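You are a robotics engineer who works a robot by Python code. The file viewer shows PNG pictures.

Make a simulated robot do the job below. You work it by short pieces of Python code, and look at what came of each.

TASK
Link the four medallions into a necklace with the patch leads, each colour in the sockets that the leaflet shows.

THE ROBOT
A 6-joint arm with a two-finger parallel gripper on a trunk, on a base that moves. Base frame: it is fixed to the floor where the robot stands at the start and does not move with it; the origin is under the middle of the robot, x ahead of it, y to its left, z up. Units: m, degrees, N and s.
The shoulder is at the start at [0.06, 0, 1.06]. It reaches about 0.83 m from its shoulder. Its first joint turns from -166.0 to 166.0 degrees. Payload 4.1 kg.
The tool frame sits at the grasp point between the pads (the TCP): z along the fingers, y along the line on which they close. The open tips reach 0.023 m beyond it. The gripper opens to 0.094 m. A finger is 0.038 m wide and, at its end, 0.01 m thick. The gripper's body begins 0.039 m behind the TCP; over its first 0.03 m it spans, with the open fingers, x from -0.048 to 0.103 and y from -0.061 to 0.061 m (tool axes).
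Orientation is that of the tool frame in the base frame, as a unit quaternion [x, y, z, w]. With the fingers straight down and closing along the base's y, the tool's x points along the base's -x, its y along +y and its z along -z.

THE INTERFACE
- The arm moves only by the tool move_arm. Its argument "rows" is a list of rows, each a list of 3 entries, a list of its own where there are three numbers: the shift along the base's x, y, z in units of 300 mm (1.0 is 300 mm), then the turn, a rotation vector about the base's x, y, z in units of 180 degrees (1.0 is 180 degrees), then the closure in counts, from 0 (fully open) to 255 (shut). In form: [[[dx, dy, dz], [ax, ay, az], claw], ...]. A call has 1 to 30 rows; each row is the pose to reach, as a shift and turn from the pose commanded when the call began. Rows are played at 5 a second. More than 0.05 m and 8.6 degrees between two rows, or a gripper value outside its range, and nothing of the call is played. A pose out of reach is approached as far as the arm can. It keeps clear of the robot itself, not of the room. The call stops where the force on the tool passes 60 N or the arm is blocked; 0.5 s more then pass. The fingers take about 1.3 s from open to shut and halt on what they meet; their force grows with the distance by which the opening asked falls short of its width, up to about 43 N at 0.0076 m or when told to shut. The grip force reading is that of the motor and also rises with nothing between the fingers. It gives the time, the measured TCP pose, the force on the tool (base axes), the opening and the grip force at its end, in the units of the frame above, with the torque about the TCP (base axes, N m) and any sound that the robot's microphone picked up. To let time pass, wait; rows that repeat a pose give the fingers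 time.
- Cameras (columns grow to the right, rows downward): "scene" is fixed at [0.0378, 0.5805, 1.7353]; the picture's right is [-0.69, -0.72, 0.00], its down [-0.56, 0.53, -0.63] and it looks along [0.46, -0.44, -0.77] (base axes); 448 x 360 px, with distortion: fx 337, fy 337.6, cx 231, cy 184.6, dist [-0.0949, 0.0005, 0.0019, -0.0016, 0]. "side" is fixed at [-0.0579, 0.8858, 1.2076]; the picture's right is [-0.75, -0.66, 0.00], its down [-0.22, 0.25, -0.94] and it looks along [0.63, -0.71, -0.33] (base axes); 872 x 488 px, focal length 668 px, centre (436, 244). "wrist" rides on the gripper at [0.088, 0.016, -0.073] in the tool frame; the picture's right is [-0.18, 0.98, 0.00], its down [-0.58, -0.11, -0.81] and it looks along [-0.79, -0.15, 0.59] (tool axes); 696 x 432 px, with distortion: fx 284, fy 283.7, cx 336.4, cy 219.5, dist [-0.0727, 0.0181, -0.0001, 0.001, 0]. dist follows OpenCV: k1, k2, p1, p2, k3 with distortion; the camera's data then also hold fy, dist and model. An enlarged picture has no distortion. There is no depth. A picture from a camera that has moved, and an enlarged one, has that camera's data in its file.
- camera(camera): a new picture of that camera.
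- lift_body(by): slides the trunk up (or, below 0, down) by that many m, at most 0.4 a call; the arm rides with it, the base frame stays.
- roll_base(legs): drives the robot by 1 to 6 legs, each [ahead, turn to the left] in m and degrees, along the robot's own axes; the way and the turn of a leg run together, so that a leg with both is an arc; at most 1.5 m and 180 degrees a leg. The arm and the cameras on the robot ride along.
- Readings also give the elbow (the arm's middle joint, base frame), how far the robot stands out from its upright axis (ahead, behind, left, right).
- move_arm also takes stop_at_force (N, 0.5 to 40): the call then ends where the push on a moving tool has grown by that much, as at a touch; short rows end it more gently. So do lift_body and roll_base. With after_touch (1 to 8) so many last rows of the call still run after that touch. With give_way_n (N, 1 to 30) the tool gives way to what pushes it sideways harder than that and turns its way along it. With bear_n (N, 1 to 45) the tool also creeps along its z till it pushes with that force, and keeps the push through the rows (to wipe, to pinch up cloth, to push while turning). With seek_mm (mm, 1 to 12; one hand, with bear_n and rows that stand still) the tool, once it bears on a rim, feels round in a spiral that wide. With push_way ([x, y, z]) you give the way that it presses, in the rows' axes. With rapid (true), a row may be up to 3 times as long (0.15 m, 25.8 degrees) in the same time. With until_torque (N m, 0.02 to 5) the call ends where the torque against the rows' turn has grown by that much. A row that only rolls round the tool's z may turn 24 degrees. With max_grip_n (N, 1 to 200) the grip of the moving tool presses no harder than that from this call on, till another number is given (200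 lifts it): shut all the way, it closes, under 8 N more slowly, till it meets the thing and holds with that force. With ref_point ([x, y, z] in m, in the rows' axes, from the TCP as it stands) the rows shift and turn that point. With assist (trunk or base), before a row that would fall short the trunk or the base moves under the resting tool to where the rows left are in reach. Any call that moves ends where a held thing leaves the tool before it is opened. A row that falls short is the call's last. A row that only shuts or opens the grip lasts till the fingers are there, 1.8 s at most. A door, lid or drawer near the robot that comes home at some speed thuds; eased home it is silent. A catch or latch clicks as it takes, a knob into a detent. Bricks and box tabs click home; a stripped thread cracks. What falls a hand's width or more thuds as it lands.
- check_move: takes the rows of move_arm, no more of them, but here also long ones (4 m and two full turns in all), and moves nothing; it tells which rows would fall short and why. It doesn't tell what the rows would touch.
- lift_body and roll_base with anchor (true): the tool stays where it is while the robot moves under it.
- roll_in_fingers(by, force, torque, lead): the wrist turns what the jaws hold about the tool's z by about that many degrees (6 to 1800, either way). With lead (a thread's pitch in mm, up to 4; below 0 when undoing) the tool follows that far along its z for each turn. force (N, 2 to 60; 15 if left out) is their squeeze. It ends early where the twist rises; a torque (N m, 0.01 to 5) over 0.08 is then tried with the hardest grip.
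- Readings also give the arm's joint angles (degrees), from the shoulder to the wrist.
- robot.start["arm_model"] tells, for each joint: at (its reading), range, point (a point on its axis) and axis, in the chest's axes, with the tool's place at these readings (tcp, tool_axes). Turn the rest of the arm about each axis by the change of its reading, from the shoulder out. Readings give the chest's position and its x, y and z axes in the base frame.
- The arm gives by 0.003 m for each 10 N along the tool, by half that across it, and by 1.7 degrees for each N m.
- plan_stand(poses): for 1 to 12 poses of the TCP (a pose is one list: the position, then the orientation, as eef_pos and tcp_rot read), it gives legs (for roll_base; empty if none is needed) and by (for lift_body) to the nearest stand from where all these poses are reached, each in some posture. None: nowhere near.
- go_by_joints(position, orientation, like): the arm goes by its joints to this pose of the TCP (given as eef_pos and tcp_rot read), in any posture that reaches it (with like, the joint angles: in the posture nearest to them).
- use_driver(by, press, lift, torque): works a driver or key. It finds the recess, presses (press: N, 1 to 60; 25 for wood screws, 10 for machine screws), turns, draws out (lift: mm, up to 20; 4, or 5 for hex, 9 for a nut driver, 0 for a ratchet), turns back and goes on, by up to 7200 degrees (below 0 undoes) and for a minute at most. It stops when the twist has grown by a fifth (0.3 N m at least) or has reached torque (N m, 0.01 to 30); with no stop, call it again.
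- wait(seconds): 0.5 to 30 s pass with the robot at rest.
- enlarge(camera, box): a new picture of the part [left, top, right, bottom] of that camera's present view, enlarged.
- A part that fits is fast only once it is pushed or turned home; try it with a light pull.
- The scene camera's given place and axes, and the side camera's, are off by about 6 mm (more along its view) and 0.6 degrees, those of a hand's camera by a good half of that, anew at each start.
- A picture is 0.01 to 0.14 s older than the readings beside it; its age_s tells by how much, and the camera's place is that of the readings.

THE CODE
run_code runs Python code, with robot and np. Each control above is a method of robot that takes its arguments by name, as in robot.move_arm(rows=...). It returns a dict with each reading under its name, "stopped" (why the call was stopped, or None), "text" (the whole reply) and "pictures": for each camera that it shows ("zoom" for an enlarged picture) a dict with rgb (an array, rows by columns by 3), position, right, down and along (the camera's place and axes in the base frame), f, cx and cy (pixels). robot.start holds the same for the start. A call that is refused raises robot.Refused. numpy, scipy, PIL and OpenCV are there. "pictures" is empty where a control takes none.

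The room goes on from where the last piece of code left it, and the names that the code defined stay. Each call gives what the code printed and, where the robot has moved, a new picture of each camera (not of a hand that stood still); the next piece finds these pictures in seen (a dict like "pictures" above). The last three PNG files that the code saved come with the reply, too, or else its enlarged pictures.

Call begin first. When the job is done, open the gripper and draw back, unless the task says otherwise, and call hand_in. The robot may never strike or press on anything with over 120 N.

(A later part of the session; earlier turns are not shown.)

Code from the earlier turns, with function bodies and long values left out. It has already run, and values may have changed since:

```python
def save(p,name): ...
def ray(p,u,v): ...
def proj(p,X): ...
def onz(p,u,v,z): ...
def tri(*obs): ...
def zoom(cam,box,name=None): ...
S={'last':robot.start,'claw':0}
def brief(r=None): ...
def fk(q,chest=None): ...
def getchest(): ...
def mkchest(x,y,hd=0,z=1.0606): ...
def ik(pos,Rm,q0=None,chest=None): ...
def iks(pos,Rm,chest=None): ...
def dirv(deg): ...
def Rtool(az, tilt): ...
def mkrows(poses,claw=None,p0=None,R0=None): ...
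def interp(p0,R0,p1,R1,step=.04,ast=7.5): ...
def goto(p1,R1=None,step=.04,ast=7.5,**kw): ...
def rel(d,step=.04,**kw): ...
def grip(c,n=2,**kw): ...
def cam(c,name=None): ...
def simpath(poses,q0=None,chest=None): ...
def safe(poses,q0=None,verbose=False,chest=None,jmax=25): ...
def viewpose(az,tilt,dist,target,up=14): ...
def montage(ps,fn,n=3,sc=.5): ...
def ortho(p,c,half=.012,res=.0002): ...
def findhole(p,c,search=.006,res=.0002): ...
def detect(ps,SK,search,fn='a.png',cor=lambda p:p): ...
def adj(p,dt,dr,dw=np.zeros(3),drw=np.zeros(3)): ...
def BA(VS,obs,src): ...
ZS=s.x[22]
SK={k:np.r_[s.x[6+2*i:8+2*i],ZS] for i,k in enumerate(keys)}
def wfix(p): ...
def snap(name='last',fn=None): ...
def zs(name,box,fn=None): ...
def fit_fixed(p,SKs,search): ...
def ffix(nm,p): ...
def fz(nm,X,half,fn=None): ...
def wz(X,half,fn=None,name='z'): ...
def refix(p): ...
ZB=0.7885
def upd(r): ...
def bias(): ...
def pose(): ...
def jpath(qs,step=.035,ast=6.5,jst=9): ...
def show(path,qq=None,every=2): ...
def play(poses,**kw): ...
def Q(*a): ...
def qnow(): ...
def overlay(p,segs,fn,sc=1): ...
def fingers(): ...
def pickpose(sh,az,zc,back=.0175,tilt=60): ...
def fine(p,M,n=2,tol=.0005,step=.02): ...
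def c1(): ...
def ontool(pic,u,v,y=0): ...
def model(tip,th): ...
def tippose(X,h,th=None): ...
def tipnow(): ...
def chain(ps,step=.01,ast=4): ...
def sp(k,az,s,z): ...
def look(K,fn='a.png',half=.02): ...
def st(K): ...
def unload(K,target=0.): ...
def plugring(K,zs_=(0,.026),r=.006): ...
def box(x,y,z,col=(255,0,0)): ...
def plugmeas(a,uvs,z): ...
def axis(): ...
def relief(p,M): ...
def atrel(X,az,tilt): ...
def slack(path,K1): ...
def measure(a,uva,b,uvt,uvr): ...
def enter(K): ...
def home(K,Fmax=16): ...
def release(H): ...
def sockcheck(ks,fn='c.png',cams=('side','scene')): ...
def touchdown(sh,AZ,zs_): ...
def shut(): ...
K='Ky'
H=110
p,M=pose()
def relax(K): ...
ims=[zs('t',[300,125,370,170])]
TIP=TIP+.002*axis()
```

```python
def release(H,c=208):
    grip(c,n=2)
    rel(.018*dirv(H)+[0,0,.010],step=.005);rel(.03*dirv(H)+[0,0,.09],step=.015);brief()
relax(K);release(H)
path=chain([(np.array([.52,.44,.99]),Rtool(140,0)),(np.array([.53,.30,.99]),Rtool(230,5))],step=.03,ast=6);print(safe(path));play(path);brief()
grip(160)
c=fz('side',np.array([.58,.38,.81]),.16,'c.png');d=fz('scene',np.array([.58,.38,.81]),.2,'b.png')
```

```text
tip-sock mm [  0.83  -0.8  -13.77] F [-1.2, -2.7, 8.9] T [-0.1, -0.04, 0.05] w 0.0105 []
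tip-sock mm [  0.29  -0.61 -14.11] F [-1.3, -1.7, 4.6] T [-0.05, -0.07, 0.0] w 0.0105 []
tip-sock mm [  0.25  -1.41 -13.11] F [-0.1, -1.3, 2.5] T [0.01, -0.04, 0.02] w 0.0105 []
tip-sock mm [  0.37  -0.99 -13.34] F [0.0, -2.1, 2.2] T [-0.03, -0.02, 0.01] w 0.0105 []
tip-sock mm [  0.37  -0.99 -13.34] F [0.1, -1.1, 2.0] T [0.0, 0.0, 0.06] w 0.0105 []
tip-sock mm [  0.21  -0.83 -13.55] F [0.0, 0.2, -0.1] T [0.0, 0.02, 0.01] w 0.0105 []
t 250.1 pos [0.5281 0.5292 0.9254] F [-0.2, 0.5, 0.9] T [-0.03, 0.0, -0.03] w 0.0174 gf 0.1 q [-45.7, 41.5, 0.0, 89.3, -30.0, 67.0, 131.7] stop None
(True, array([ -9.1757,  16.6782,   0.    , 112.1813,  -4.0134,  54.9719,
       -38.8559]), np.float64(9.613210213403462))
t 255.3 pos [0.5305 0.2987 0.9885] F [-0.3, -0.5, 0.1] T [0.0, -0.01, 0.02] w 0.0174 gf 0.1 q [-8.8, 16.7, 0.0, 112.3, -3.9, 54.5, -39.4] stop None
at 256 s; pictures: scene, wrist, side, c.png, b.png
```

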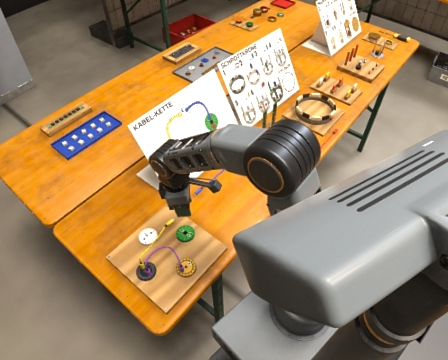

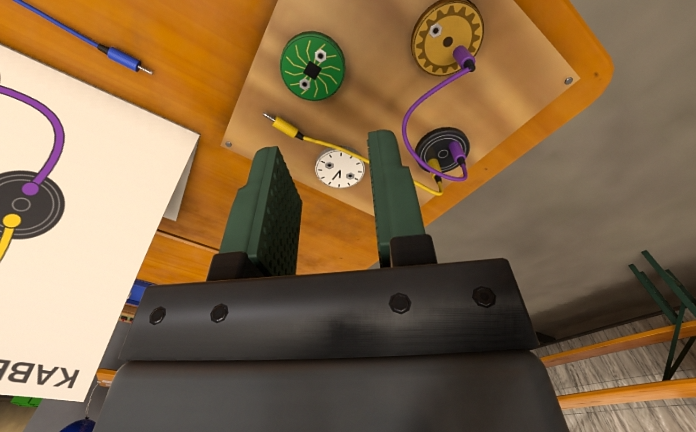

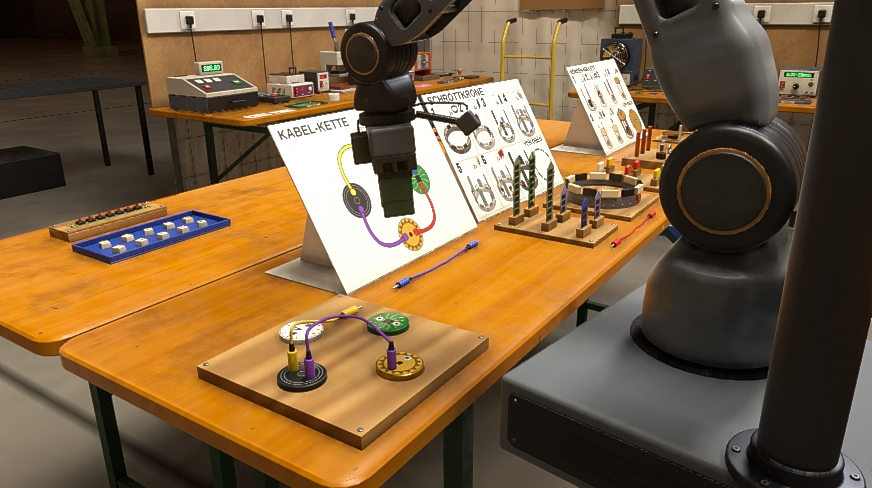

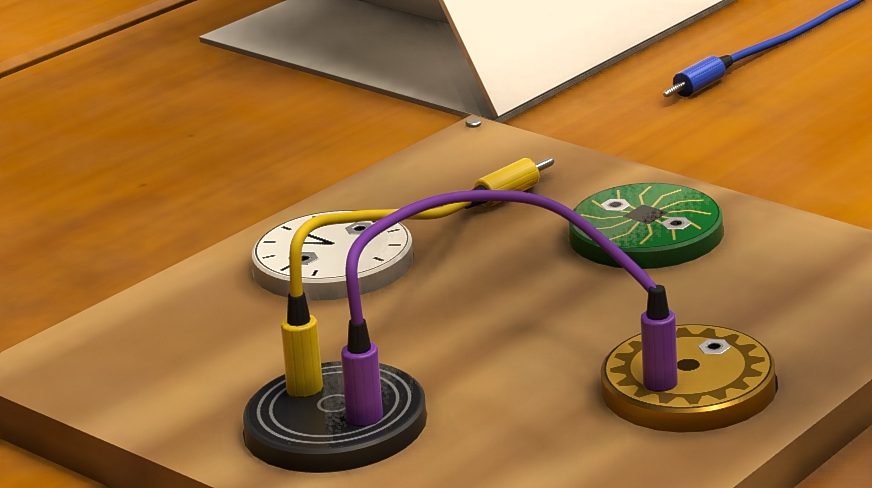

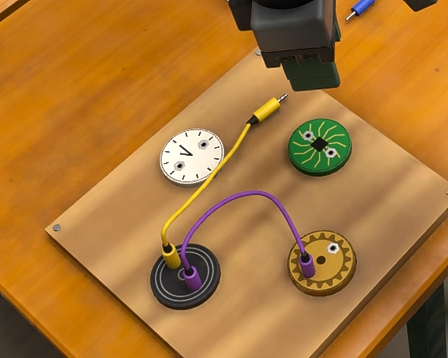

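```python
t=onz(c,553,161,ZB+.006);r_=onz(c,484,187,ZB+.006);AZ=np.degrees(np.arctan2(*(t-r_)[[1,0]]));sh=t-.0135*dirv(AZ);print(t,r_,AZ)
TILT=56;BACK=.0195
grip(170)
path=chain([(np.array([.61,.31,.94]),Rtool(-90,30)),pickpose(sh,AZ,ZB+.07,BACK,TILT),pickpose(sh,AZ,ZB+.03,BACK,TILT)],step=.02,ast=5);print(safe(path));play(path);brief()
a=wz(sh-.006*dirv(AZ),.04,'a.png');b=fz('side',np.array([.59,.38,.83]),.14,'b.png')
```

```text
[0.6277 0.2791 0.7945] [0.6306 0.3141 0.7945] -94.76745763629538
(True, array([-23.5647,  63.6127,   0.    ,  73.2313, -47.749 ,  81.7936,
       -37.6569]), np.float64(3.8944920792716005))
t 261.4 pos [0.6315 0.3217 0.8439] F [-0.3, -0.6, 0.9] T [-0.02, 0.02, 0.01] w 0.0317 gf 0.0 q [-23.6, 64.4, 0.0, 72.1, -47.6, 82.5, -37.9] stop None
at 261 s; pictures: scene, wrist, side, a.png, b.png
```

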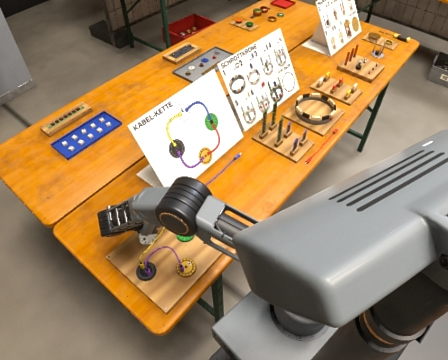

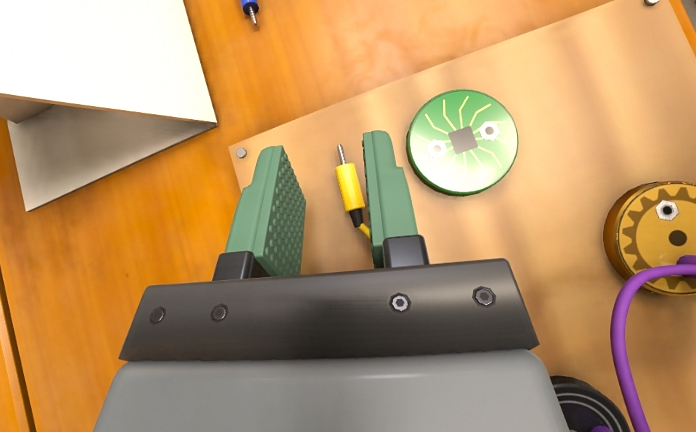

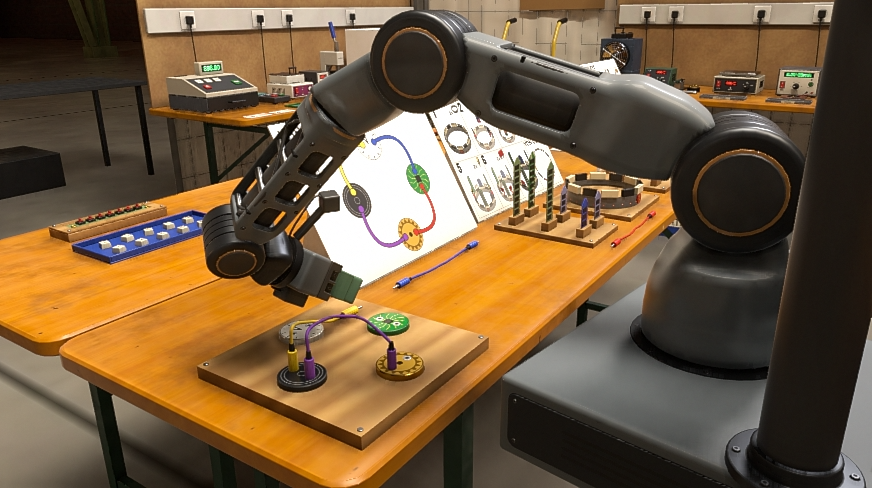

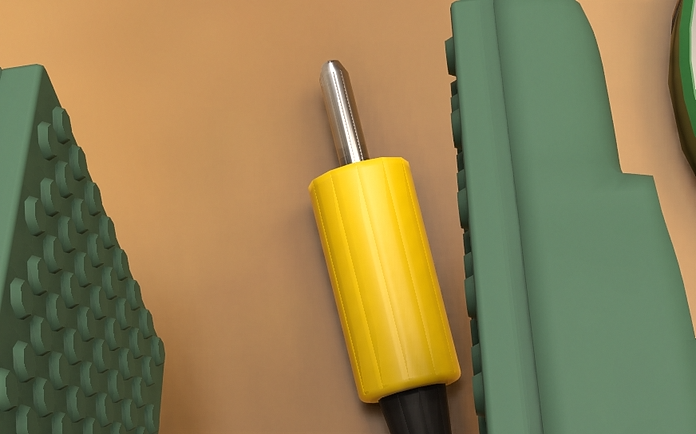

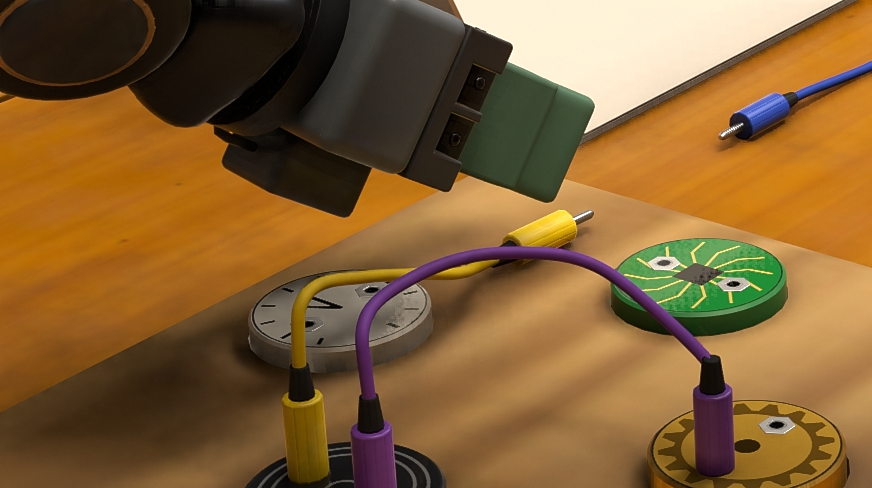

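```python
print(tri((a,332,61),(b,593,213)))
sh,AZ=plugmeas(a,[(332,61),(358,172),(410,391)],ZB+.006)
goto(*pickpose(sh,AZ,ZB+.025,BACK,TILT),step=.005,ast=3)
r=touchdown(sh,AZ,ZB)
a=wz(sh-.006*dirv(AZ),.04,'a.png');b=fz('side',np.array([.60,.37,.81]),.1,'b.png')
```

```text
(array([0.6276, 0.2793, 0.7946]), [0.0003, 0.0003])
sh [0.6273 0.2931 0.7945] az -87.8 len 26.3 13.5 back 20.7 tool [array([-18.8,   0.8,  64.4]), array([-26.2,   2.5,  53.2]), array([-40.7,   5.9,  31.5])]
STOPPED stopped in row 7: the force on the tool changed by as much as was asked; the commanded pose now lies on the row's line, as far along as the tool got
t 266.2 pos [0.6279 0.3214 0.8159] F [0.4, 1.0, 0.7] T [-0.01, 0.01, -0.02] w 0.0317 gf 0.1 q [-24.5, 64.7, 0.0, 77.6, -52.4, 75.1, -36.2] stop stopped in row 7: the force on the tool changed by as much as was asked; the commanded pose now lies on the row's line, as far along as the tool got
c1 [0.6269 0.3133 0.7889] back 0.020244161440274248 lat 0.00037119945714397454
at 266 s; pictures: scene, wrist, side, a.png, b.png
```

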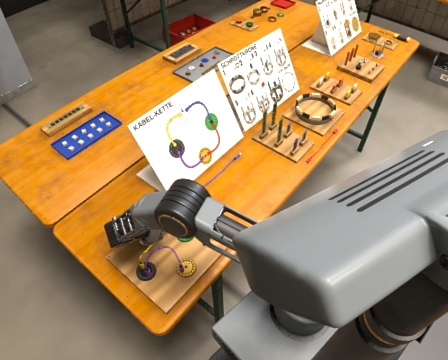

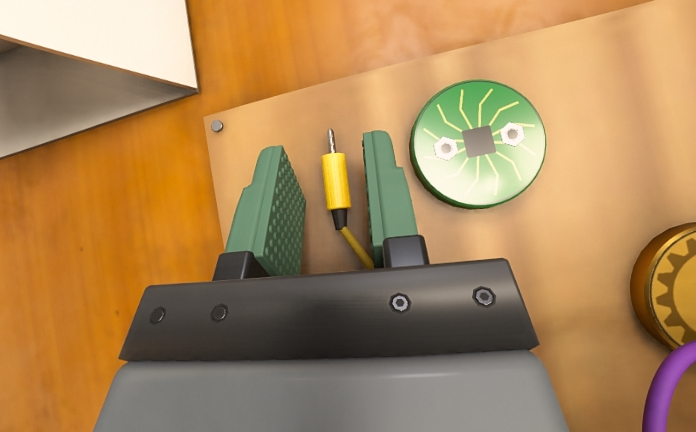

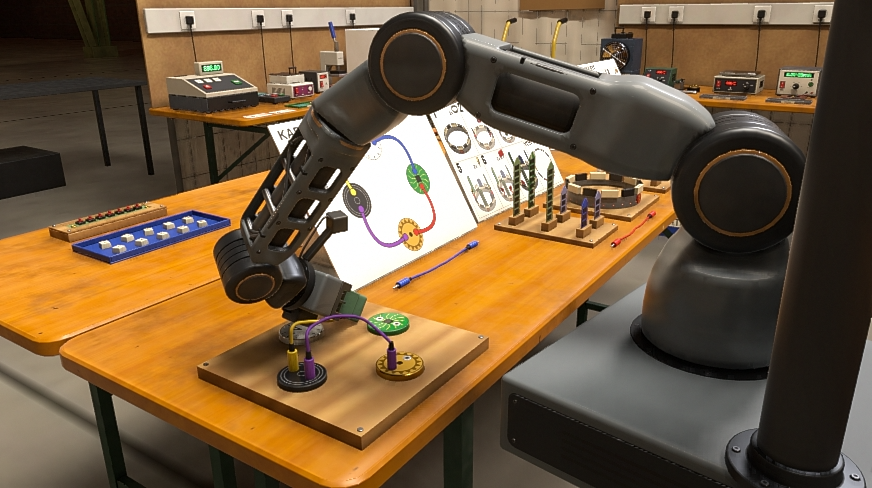

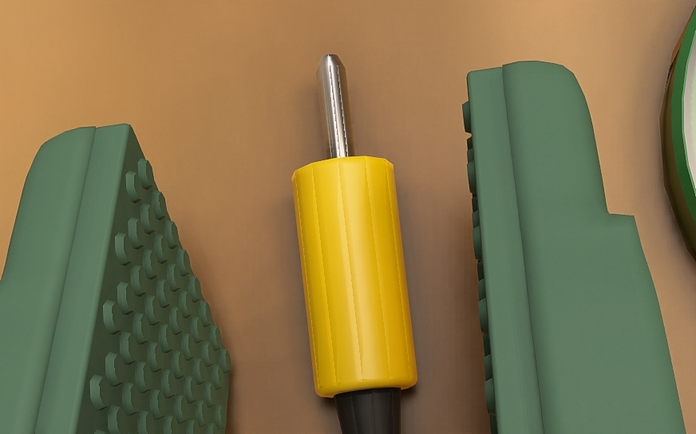

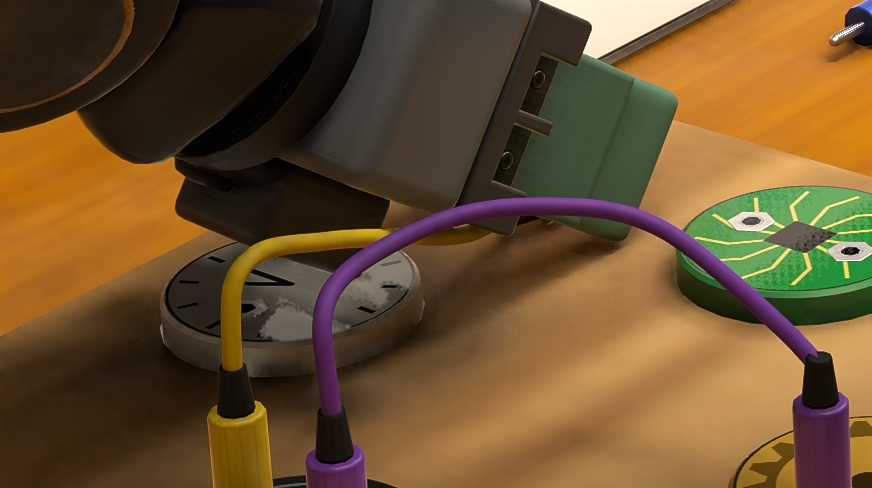

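```python
sh,AZ=plugmeas(a,[(329,55),(342,169),(366,388)],ZB+.006)
rel([0,0,.0002]);shut()
p,M=pose();TIP=M.T@(sh+.0135*dirv(AZ)-p);TIP[1]=0;TH=34;print(TIP*1000)
rel(.012*dirv(110)+[0,0,.025],step=.008);brief()
path=chain([atrel([.615,.365,.865],-95,25),atrel([.615,.375,.885],-110,-5),atrel([.615,.375,.885],-125,-34)],step=.015,ast=5)
print(safe(path),slack(path,'Ky'));play(path,stop_at_force=6);brief()
p,M=pose()
b=fz('side',p+M@np.array([-.01,0,.025]),.06,'b.png');a=wz(p+M@np.array([-.005,0,.03]),.035,'a.png')
```

```text
sh [0.6276 0.2931 0.7945] az -87.4 len 25.9 13.7 back 20.2 tool [array([ 4.7, -0. , 47.9]), array([-3. ,  0.1, 36.6]), array([-17.6,   0.2,  15.2])]
t 268.9 pos [0.6258 0.3219 0.8169] F [0.1, 0.1, 0.4] T [0.0, 0.02, 0.03] w 0.0098 gf 43.1 q [-24.6, 64.6, 0.0, 77.8, -52.4, 75.1, -36.0] stop None
[0.6261 0.314  0.7891]
[ 4.835   0.     48.4149]
t 270.2 pos [0.6223 0.3318 0.8424] F [0.5, -0.6, 0.7] T [0.01, 0.02, -0.02] w 0.0103 gf 42.6 q [-25.7, 61.1, 0.0, 79.3, -51.2, 76.8, -37.1] stop None
(True, array([  -3.997 ,   34.7645,    0.    ,  114.621 ,   74.3922,   27.0111,
       -118.7173]), np.float64(12.584127397979806)) [139, 135, 131, 128, 125, 123, 121, 120, 119, 119, 119, 119, 119, 120, 120, 120, 119, 119, 120, 120, 120]
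t 275.2 pos [0.6005 0.3547 0.8761] F [0.3, 0.7, 0.4] T [-0.04, 0.0, 0.02] w 0.01 gf 42.9 q [-3.7, 35.0, 0.0, 114.6, 74.3, 27.2, -119.1] stop None
at 275 s; pictures: scene, wrist, side, b.png, a.png
```

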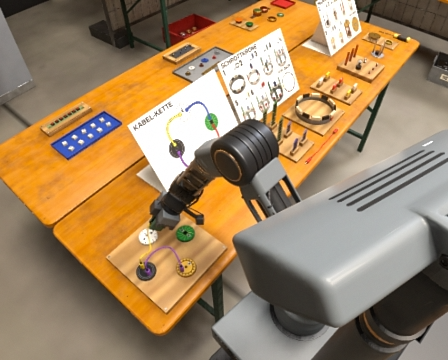

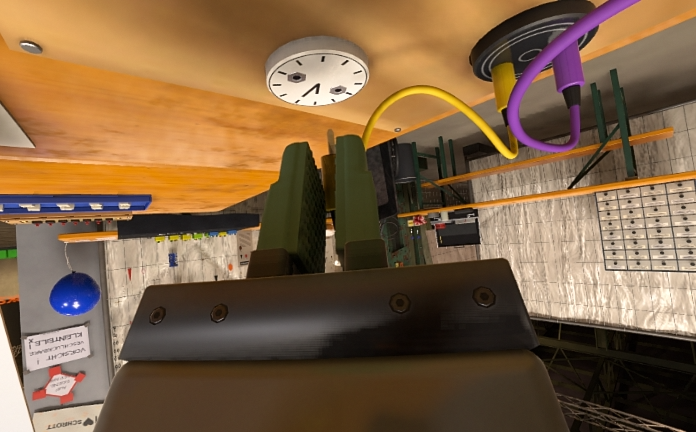

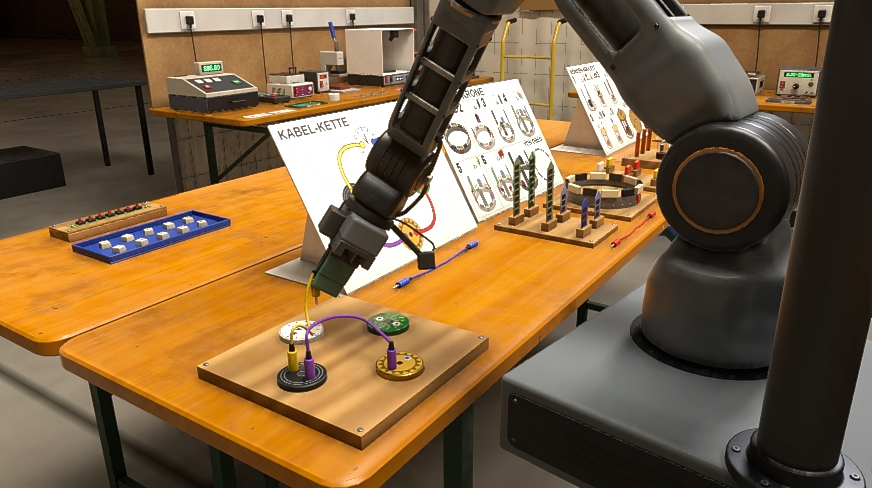

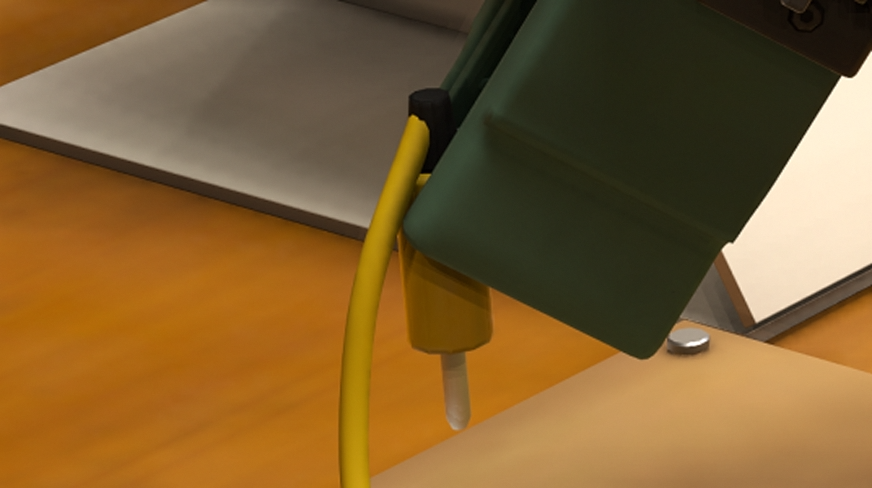

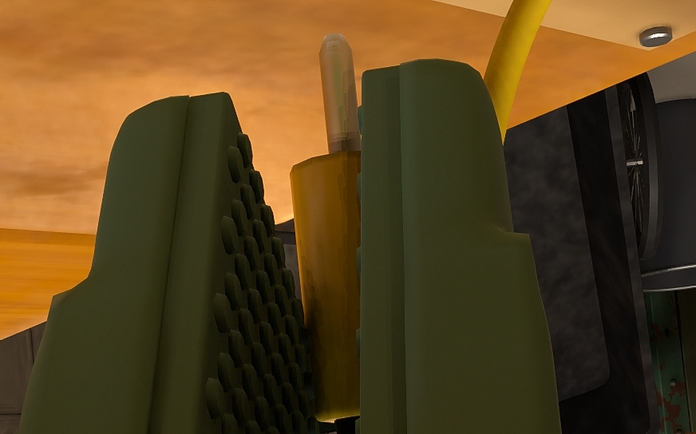

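```python
tp,th=measure(a,(334,36),b,(458,429),(428,94))
TIP=tp.copy();TH=th;K='Cy';H=-72
path=chain([atrel([.625,.39,.885],H,-TH),tippose(SK[K]+[0,0,.02],H)],step=.008,ast=4)
print(safe(path),slack(path,'Ky'));r=play(path,stop_at_force=6);brief()
b=fz('side',SK[K]+[0,0,.025],.09,'b.png');a=wz(SK[K]+[0,0,.012],.05,'a.png')
```

```text
tip [ 5.1522  0.3675 47.5118] [0.0004, 0.0004] theta 34.721344684282464 len 0.04993522571707348
(True, array([  -4.3539,   53.3146,    0.    ,   81.8231,   39.1766,   61.0014,
       -128.5393]), np.float64(3.757600012034402)) [119, 118, 118, 117, 117, 116, 116, 115, 115, 115, 115, 115, 115, 115, 111, 107, 104]
t 279.4 pos [0.6367 0.382  0.8586] F [0.5, -0.5, -0.6] T [-0.02, 0.01, 0.04] w 0.01 gf 42.8 q [-4.4, 53.1, 0.0, 82.4, 39.4, 60.5, -128.5] stop None
at 279 s; pictures: scene, wrist, side, b.png, a.png
```

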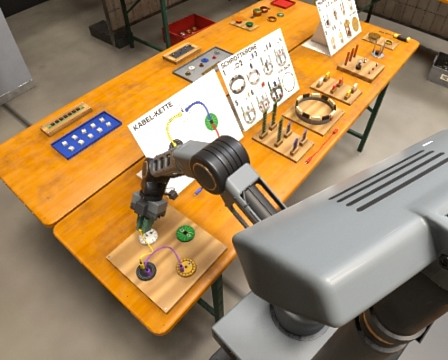

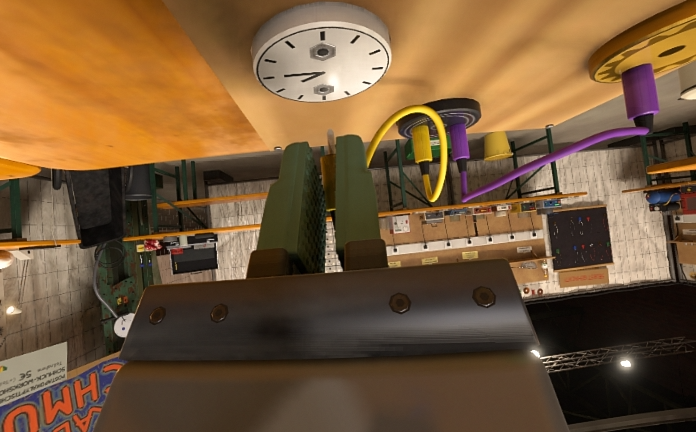

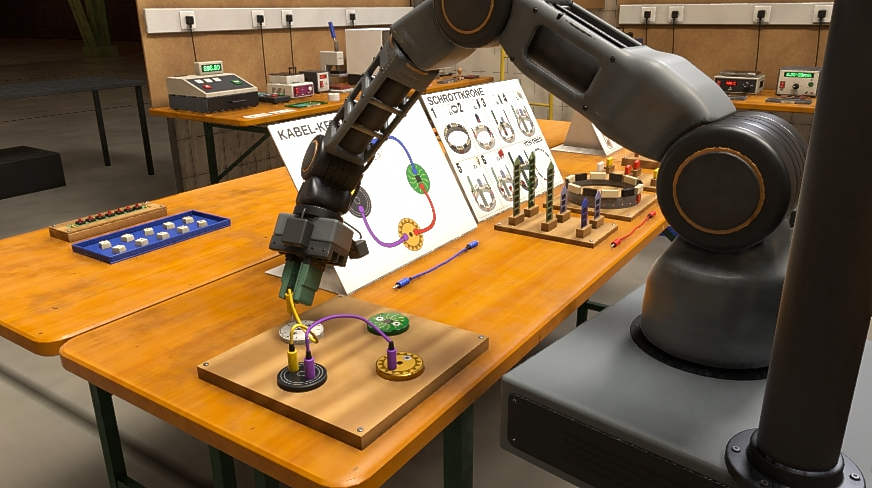

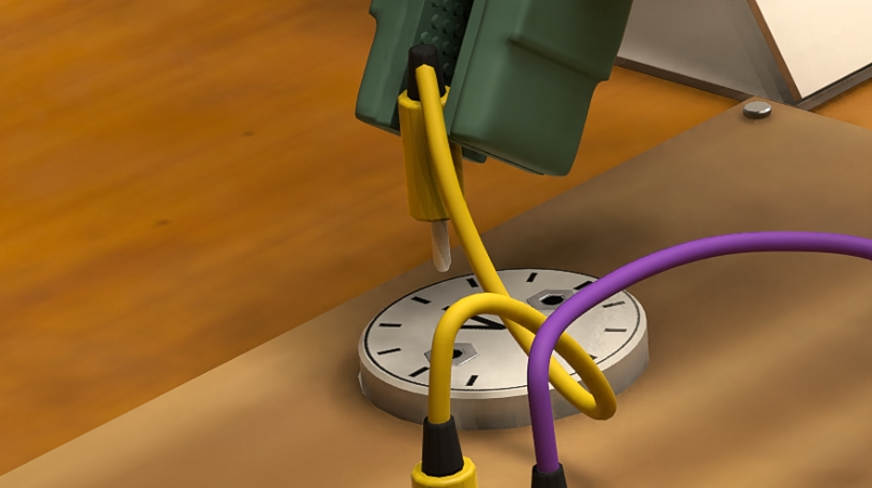

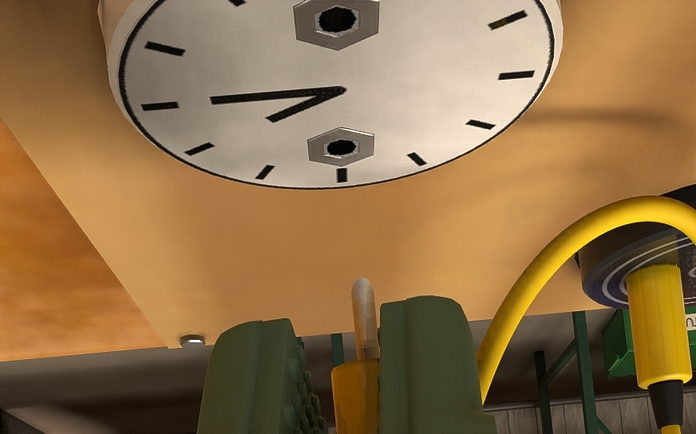

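```python
fine(*tippose(SK[K]+[0,0,.004],H),n=1,step=.005);upd(robot.wait(seconds=.5));st(K)
a=look(K);b=fz('side',SK[K]+[0,0,.012],.05)
overlay(b,[([tipnow()],(0,255,255)),([SK[K]],(255,0,0))],'b.png',1.3)
```

```text
err mm [-0.43  0.26 -0.12] deg 0.21
tip-sock mm [0.27 0.24 4.24] F [-0.2, -0.3, 0.3] T [-0.01, 0.0, 0.02] w 0.01 []
at 281 s; pictures: scene, wrist, side, a.png, b.png
```

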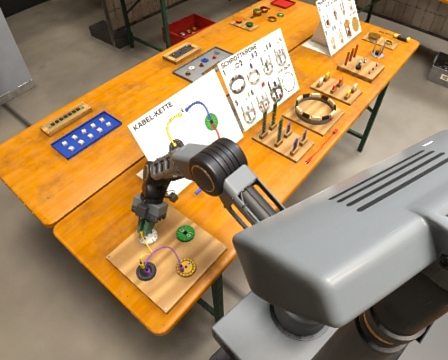

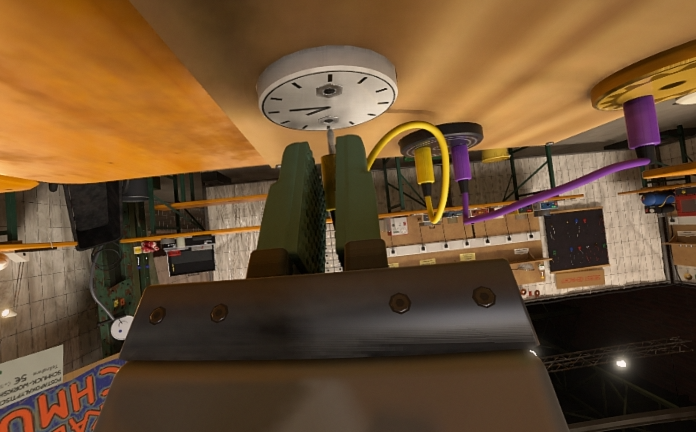

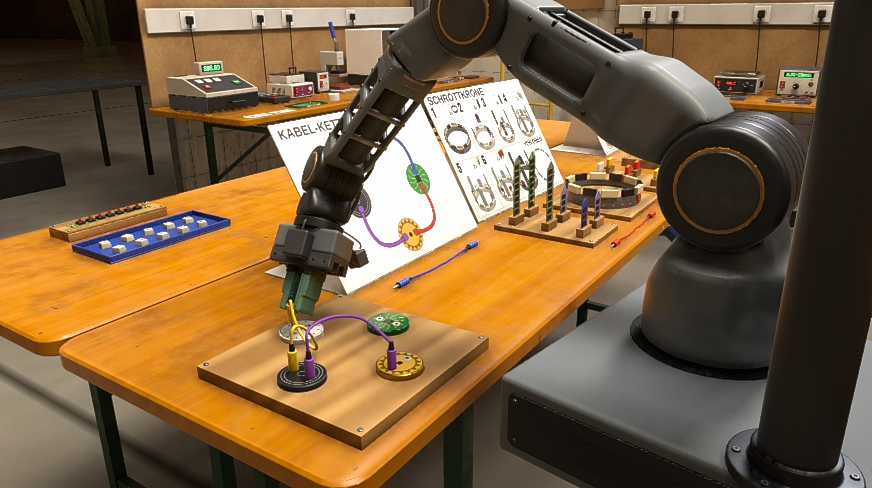

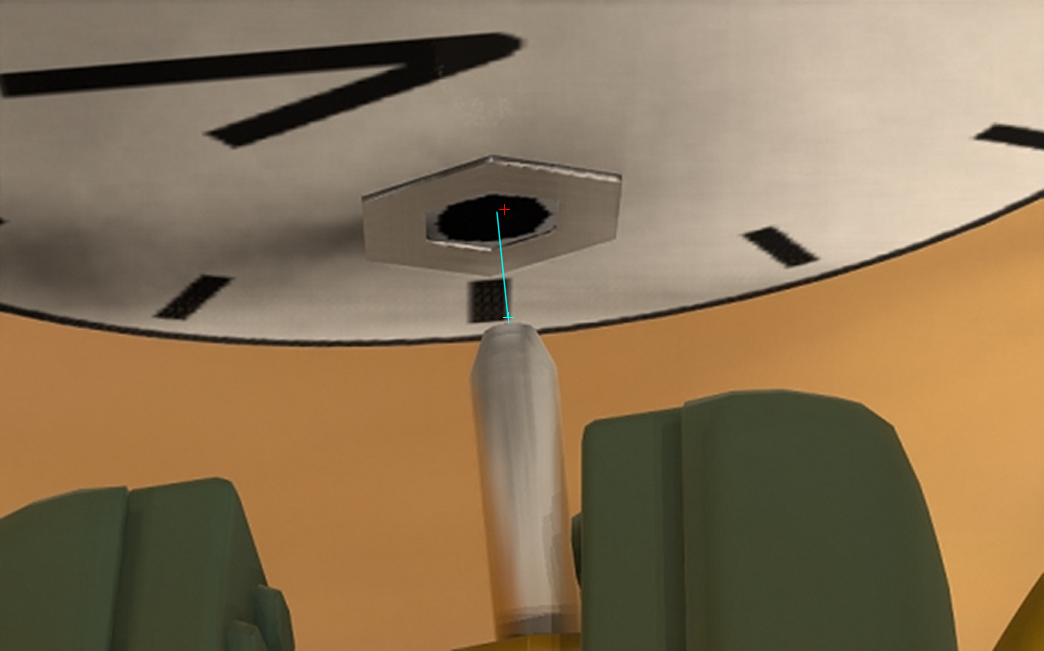

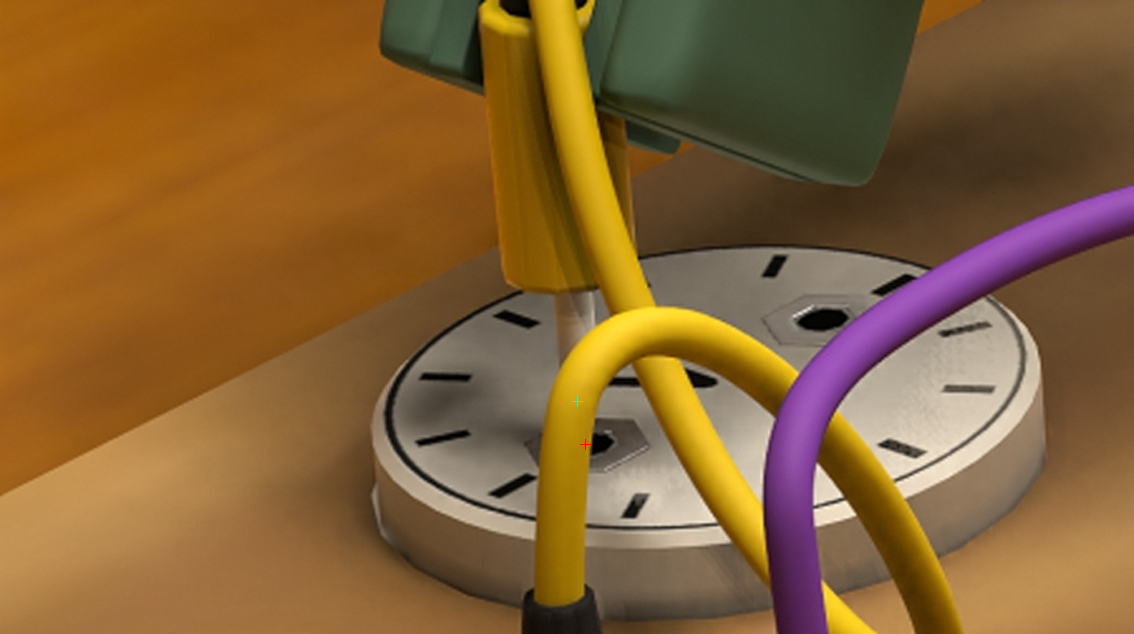

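```python
r=enter(K)
if tipnow()[2]-ZS<-.0025: home(K,16)
a=look(K);b=fz('side',SK[K]+[0,0,.012],.06,'b.png')
```

```text
tip-sock mm [ 0.15  0.59 -4.18] F [-0.9, 0.0, 2.2] T [0.02, 0.03, 0.0] w 0.01 []
tip-sock mm [ 0.01  0.78 -6.54] F [0.2, 1.0, 3.0] T [0.05, -0.02, 0.03] w 0.01 []
tip-sock mm [ 0.12  0.15 -8.96] F [-1.5, 1.0, 5.0] T [0.18, 0.08, -0.01] w 0.01 []
tip-sock mm [ -0.2    0.46 -10.36] F [0.4, -1.3, 10.5] T [0.2, 0.12, 0.02] w 0.01 []
tip-sock mm [ -0.05   0.66 -12.74] F [1.4, -1.6, 11.2] T [0.13, 0.06, 0.04] w 0.01 []
tip-sock mm [  0.73   1.86 -13.4 ] F [-1.9, 0.7, 12.3] T [0.19, 0.15, 0.0] w 0.01 []
tip-sock mm [  1.22   1.57 -12.85] F [-3.0, -2.4, 15.8] T [0.09, 0.15, 0.01] w 0.01 []
tip-sock mm [  0.4    1.73 -13.58] F [-3.1, 0.7, 16.6] T [0.15, 0.13, 0.05] w 0.01 []
at 288 s; pictures: scene, wrist, side, a.png, b.png
```

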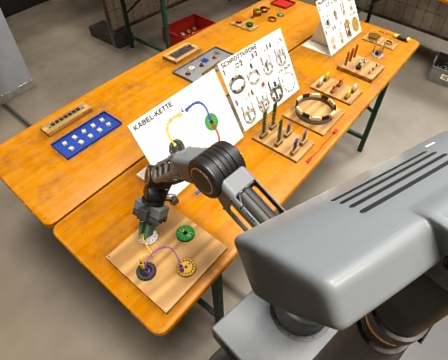

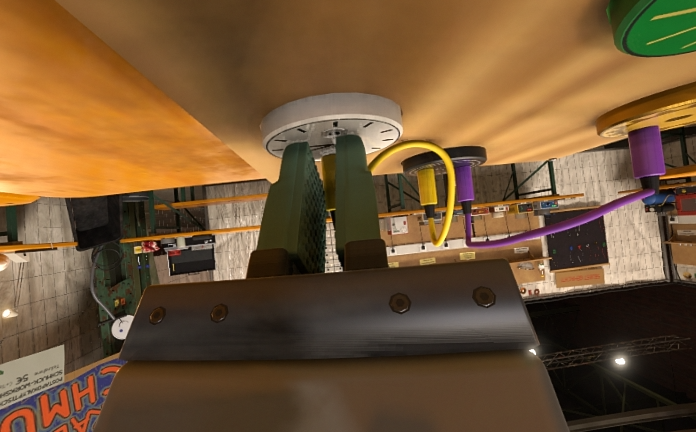

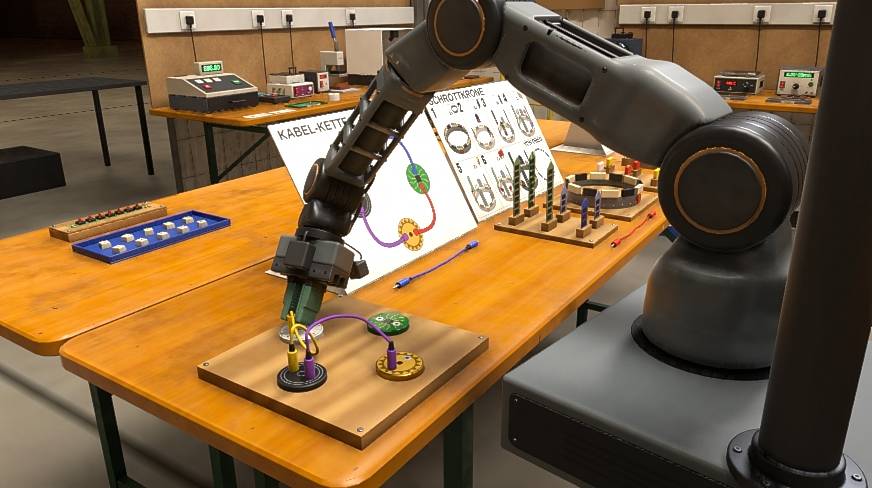

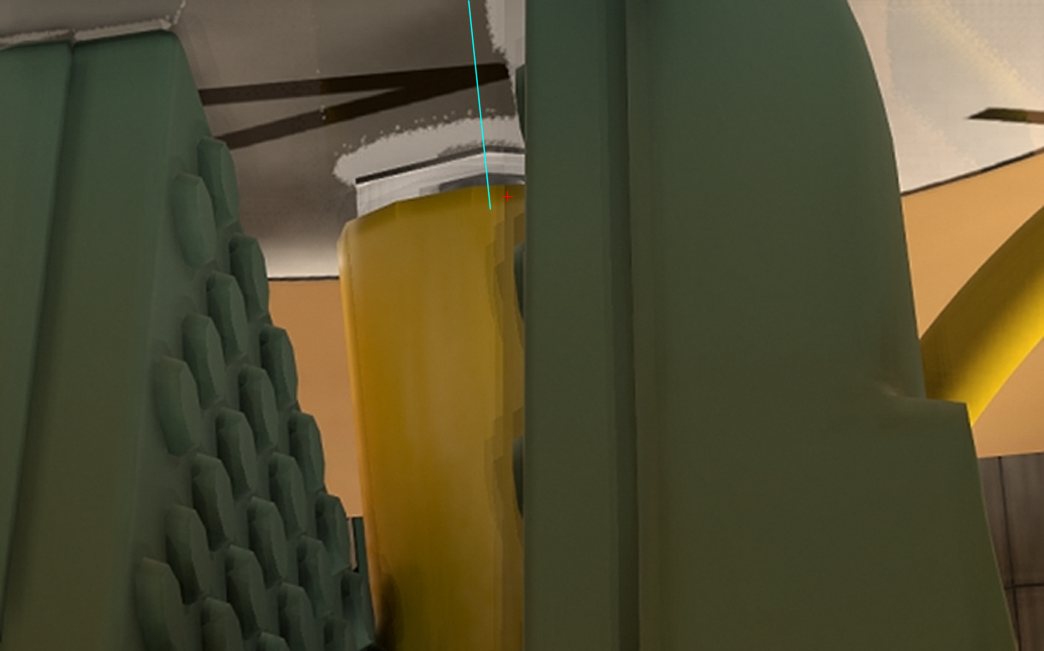

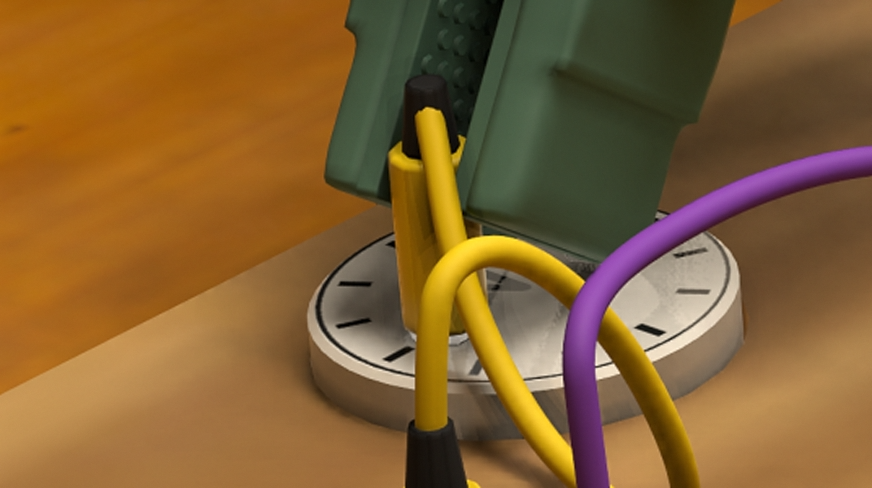

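```python
def regrip(K,H,up=.003,fw=.002):
    global TIP
    relax(K);X=tipnow()
    grip(210,n=2)
    rel(np.array([0,0,up])-fw*dirv(H),step=.001);upd(robot.wait(seconds=.5))
    grip(255,n=3);p,M=pose();print('moved',(tipnow()-X)*1000);TIP=M.T@(X-p);st(K)
regrip(K,H)
home(K,16)
a=look(K);b=fz('side',SK[K]+[0,0,.012],.06,'b.png')
```

```text
tip-sock mm [  0.35   1.84 -13.33] F [-2.4, 1.3, 11.6] T [0.15, 0.15, 0.05] w 0.01 []
tip-sock mm [  0.48   1.29 -13.33] F [-0.9, 0.5, 7.9] T [0.11, 0.06, 0.03] w 0.01 []
tip-sock mm [ -0.76   1.11 -13.22] F [-0.1, 0.9, 1.9] T [0.08, 0.05, 0.01] w 0.01 []
moved [-0.9184  0.7171  2.222 ]
tip-sock mm [ -0.76   1.11 -13.22] F [-0.3, 0.7, 0.1] T [-0.01, 0.02, 0.02] w 0.0099 []
tip-sock mm [ -0.62   1.07 -13.47] F [-0.8, -0.6, 2.8] T [0.01, 0.02, -0.03] w 0.0099 []
tip-sock mm [ -0.41   1.38 -13.93] F [-2.5, -1.4, 4.6] T [0.05, 0.1, 0.09] w 0.0099 []
tip-sock mm [  0.13   1.79 -13.27] F [-1.5, -0.5, 7.3] T [0.19, 0.05, 0.03] w 0.0099 []
tip-sock mm [ -0.08   1.38 -14.31] F [-1.3, -0.2, 9.5] T [0.16, 0.14, 0.03] w 0.0099 ['heard: snap']
tip-sock mm [ -0.5    1.65 -15.09] F [-0.1, -1.0, 8.5] T [0.13, 0.08, -0.03] w 0.0099 []
tip-sock mm [  0.18   1.19 -15.24] F [0.2, -1.8, 12.3] T [0.14, 0.07, 0.02] w 0.0099 []
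tip-sock mm [  1.66   2.08 -16.31] F [-1.4, -0.6, 15.8] T [0.12, 0.1, 0.02] w 0.0099 []
tip-sock mm [  1.53   2.   -16.2 ] F [-1.7, 0.0, 18.4] T [0.11, 0.1, 0.06] w 0.0099 []
at 299 s; pictures: scene, wrist, side, a.png, b.png
```

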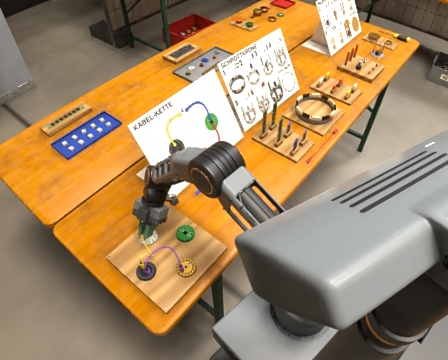

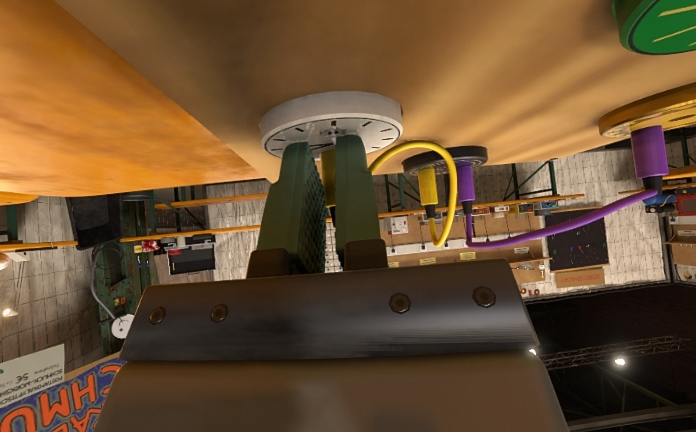

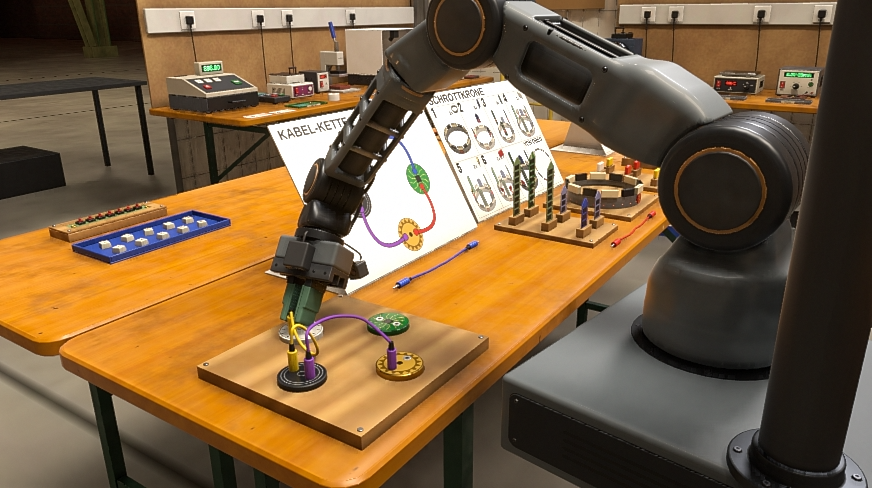

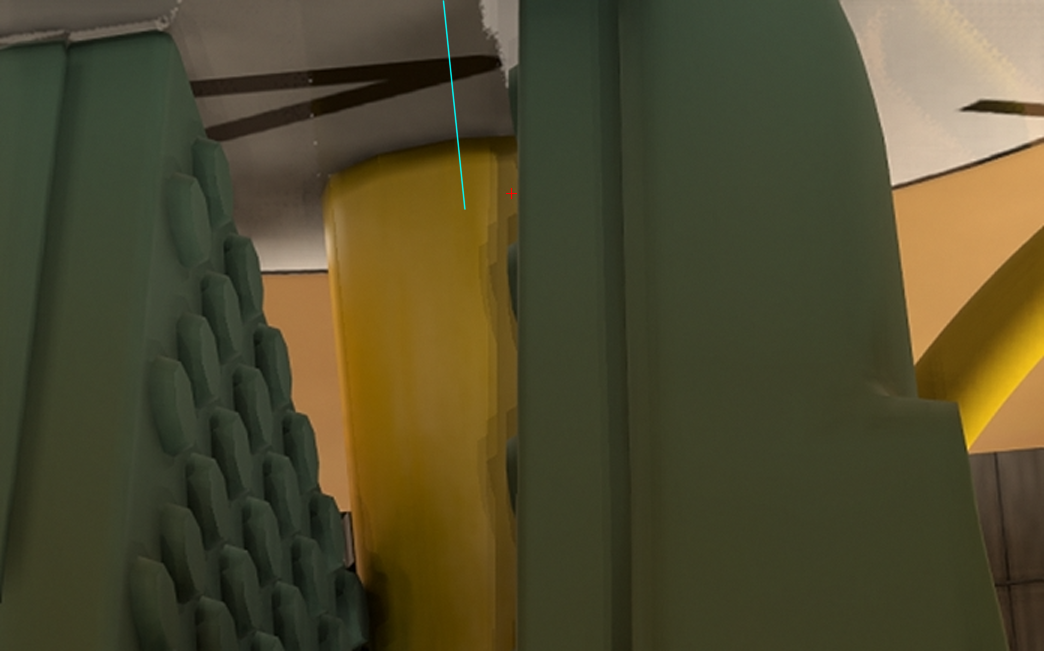

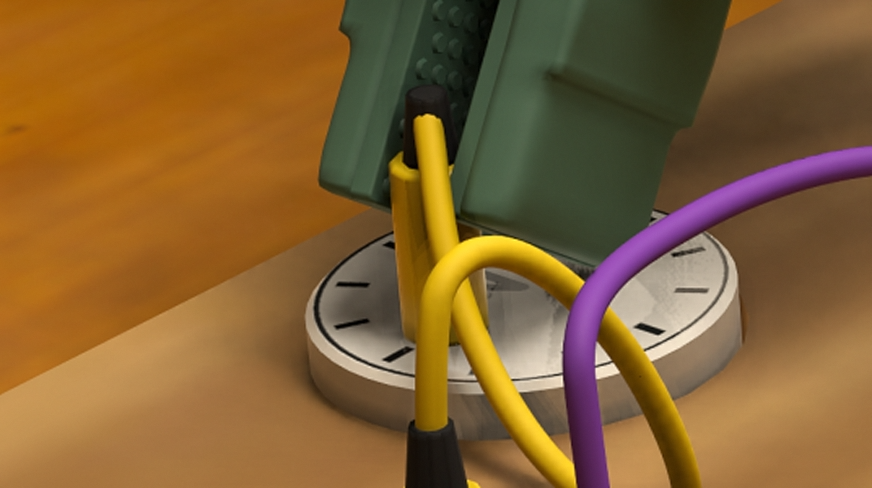

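```python
relax(K)
grip(200,n=2);rel(.018*dirv(H)+[0,0,.012],step=.005);rel(.01*dirv(H-40)+[0,0,.09],step=.015);brief()
path=chain([(np.array([.57,.28,.99]),Rtool(-110,-5)),(np.array([.55,.15,.99]),Rtool(175,10)),(np.array([.60,.03,.93]),Rtool(100,40))],step=.03,ast=6);print(safe(path));play(path);brief()
grip(0)
b=fz('side',np.array([.55,.39,.82]),.16,'b.png')
a=snap('bl1')
```

```text
tip-sock mm [  1.92   2.04 -16.25] F [0.0, -0.2, 10.9] T [0.1, 0.07, 0.04] w 0.0099 []
tip-sock mm [  1.47   1.04 -15.26] F [-0.7, -2.7, 4.3] T [-0.06, 0.08, 0.01] w 0.0099 []
tip-sock mm [  1.16   0.88 -15.76] F [1.3, -1.1, 4.9] T [-0.03, -0.04, 0.0] w 0.0099 []
tip-sock mm [  1.26   0.93 -15.51] F [1.6, -1.8, 2.1] T [-0.01, -0.05, 0.0] w 0.0099 []
tip-sock mm [  0.35   1.42 -15.78] F [1.3, -1.5, 0.0] T [-0.04, -0.02, -0.04] w 0.0099 []
t 305.4 pos [0.6391 0.3578 0.9278] F [0.9, -0.4, -0.3] T [-0.01, 0.02, 0.01] w 0.0202 gf 0.0 q [-1.7, 45.4, 0.0, 82.8, 36.0, 67.6, -125.6] stop None
(True, array([33.9944, 55.7996,  0.    , 64.7696, 27.335 , 89.8804, 37.9236]), np.float64(8.089180604616942))
t 313.3 pos [0.5986 0.0294 0.9288] F [-0.2, -1.0, 0.6] T [-0.03, -0.04, 0.02] w 0.0202 gf 0.1 q [34.1, 56.1, 0.0, 64.5, 27.1, 90.2, 38.0] stop None
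at 315 s; pictures: scene, wrist, side, b.png
```

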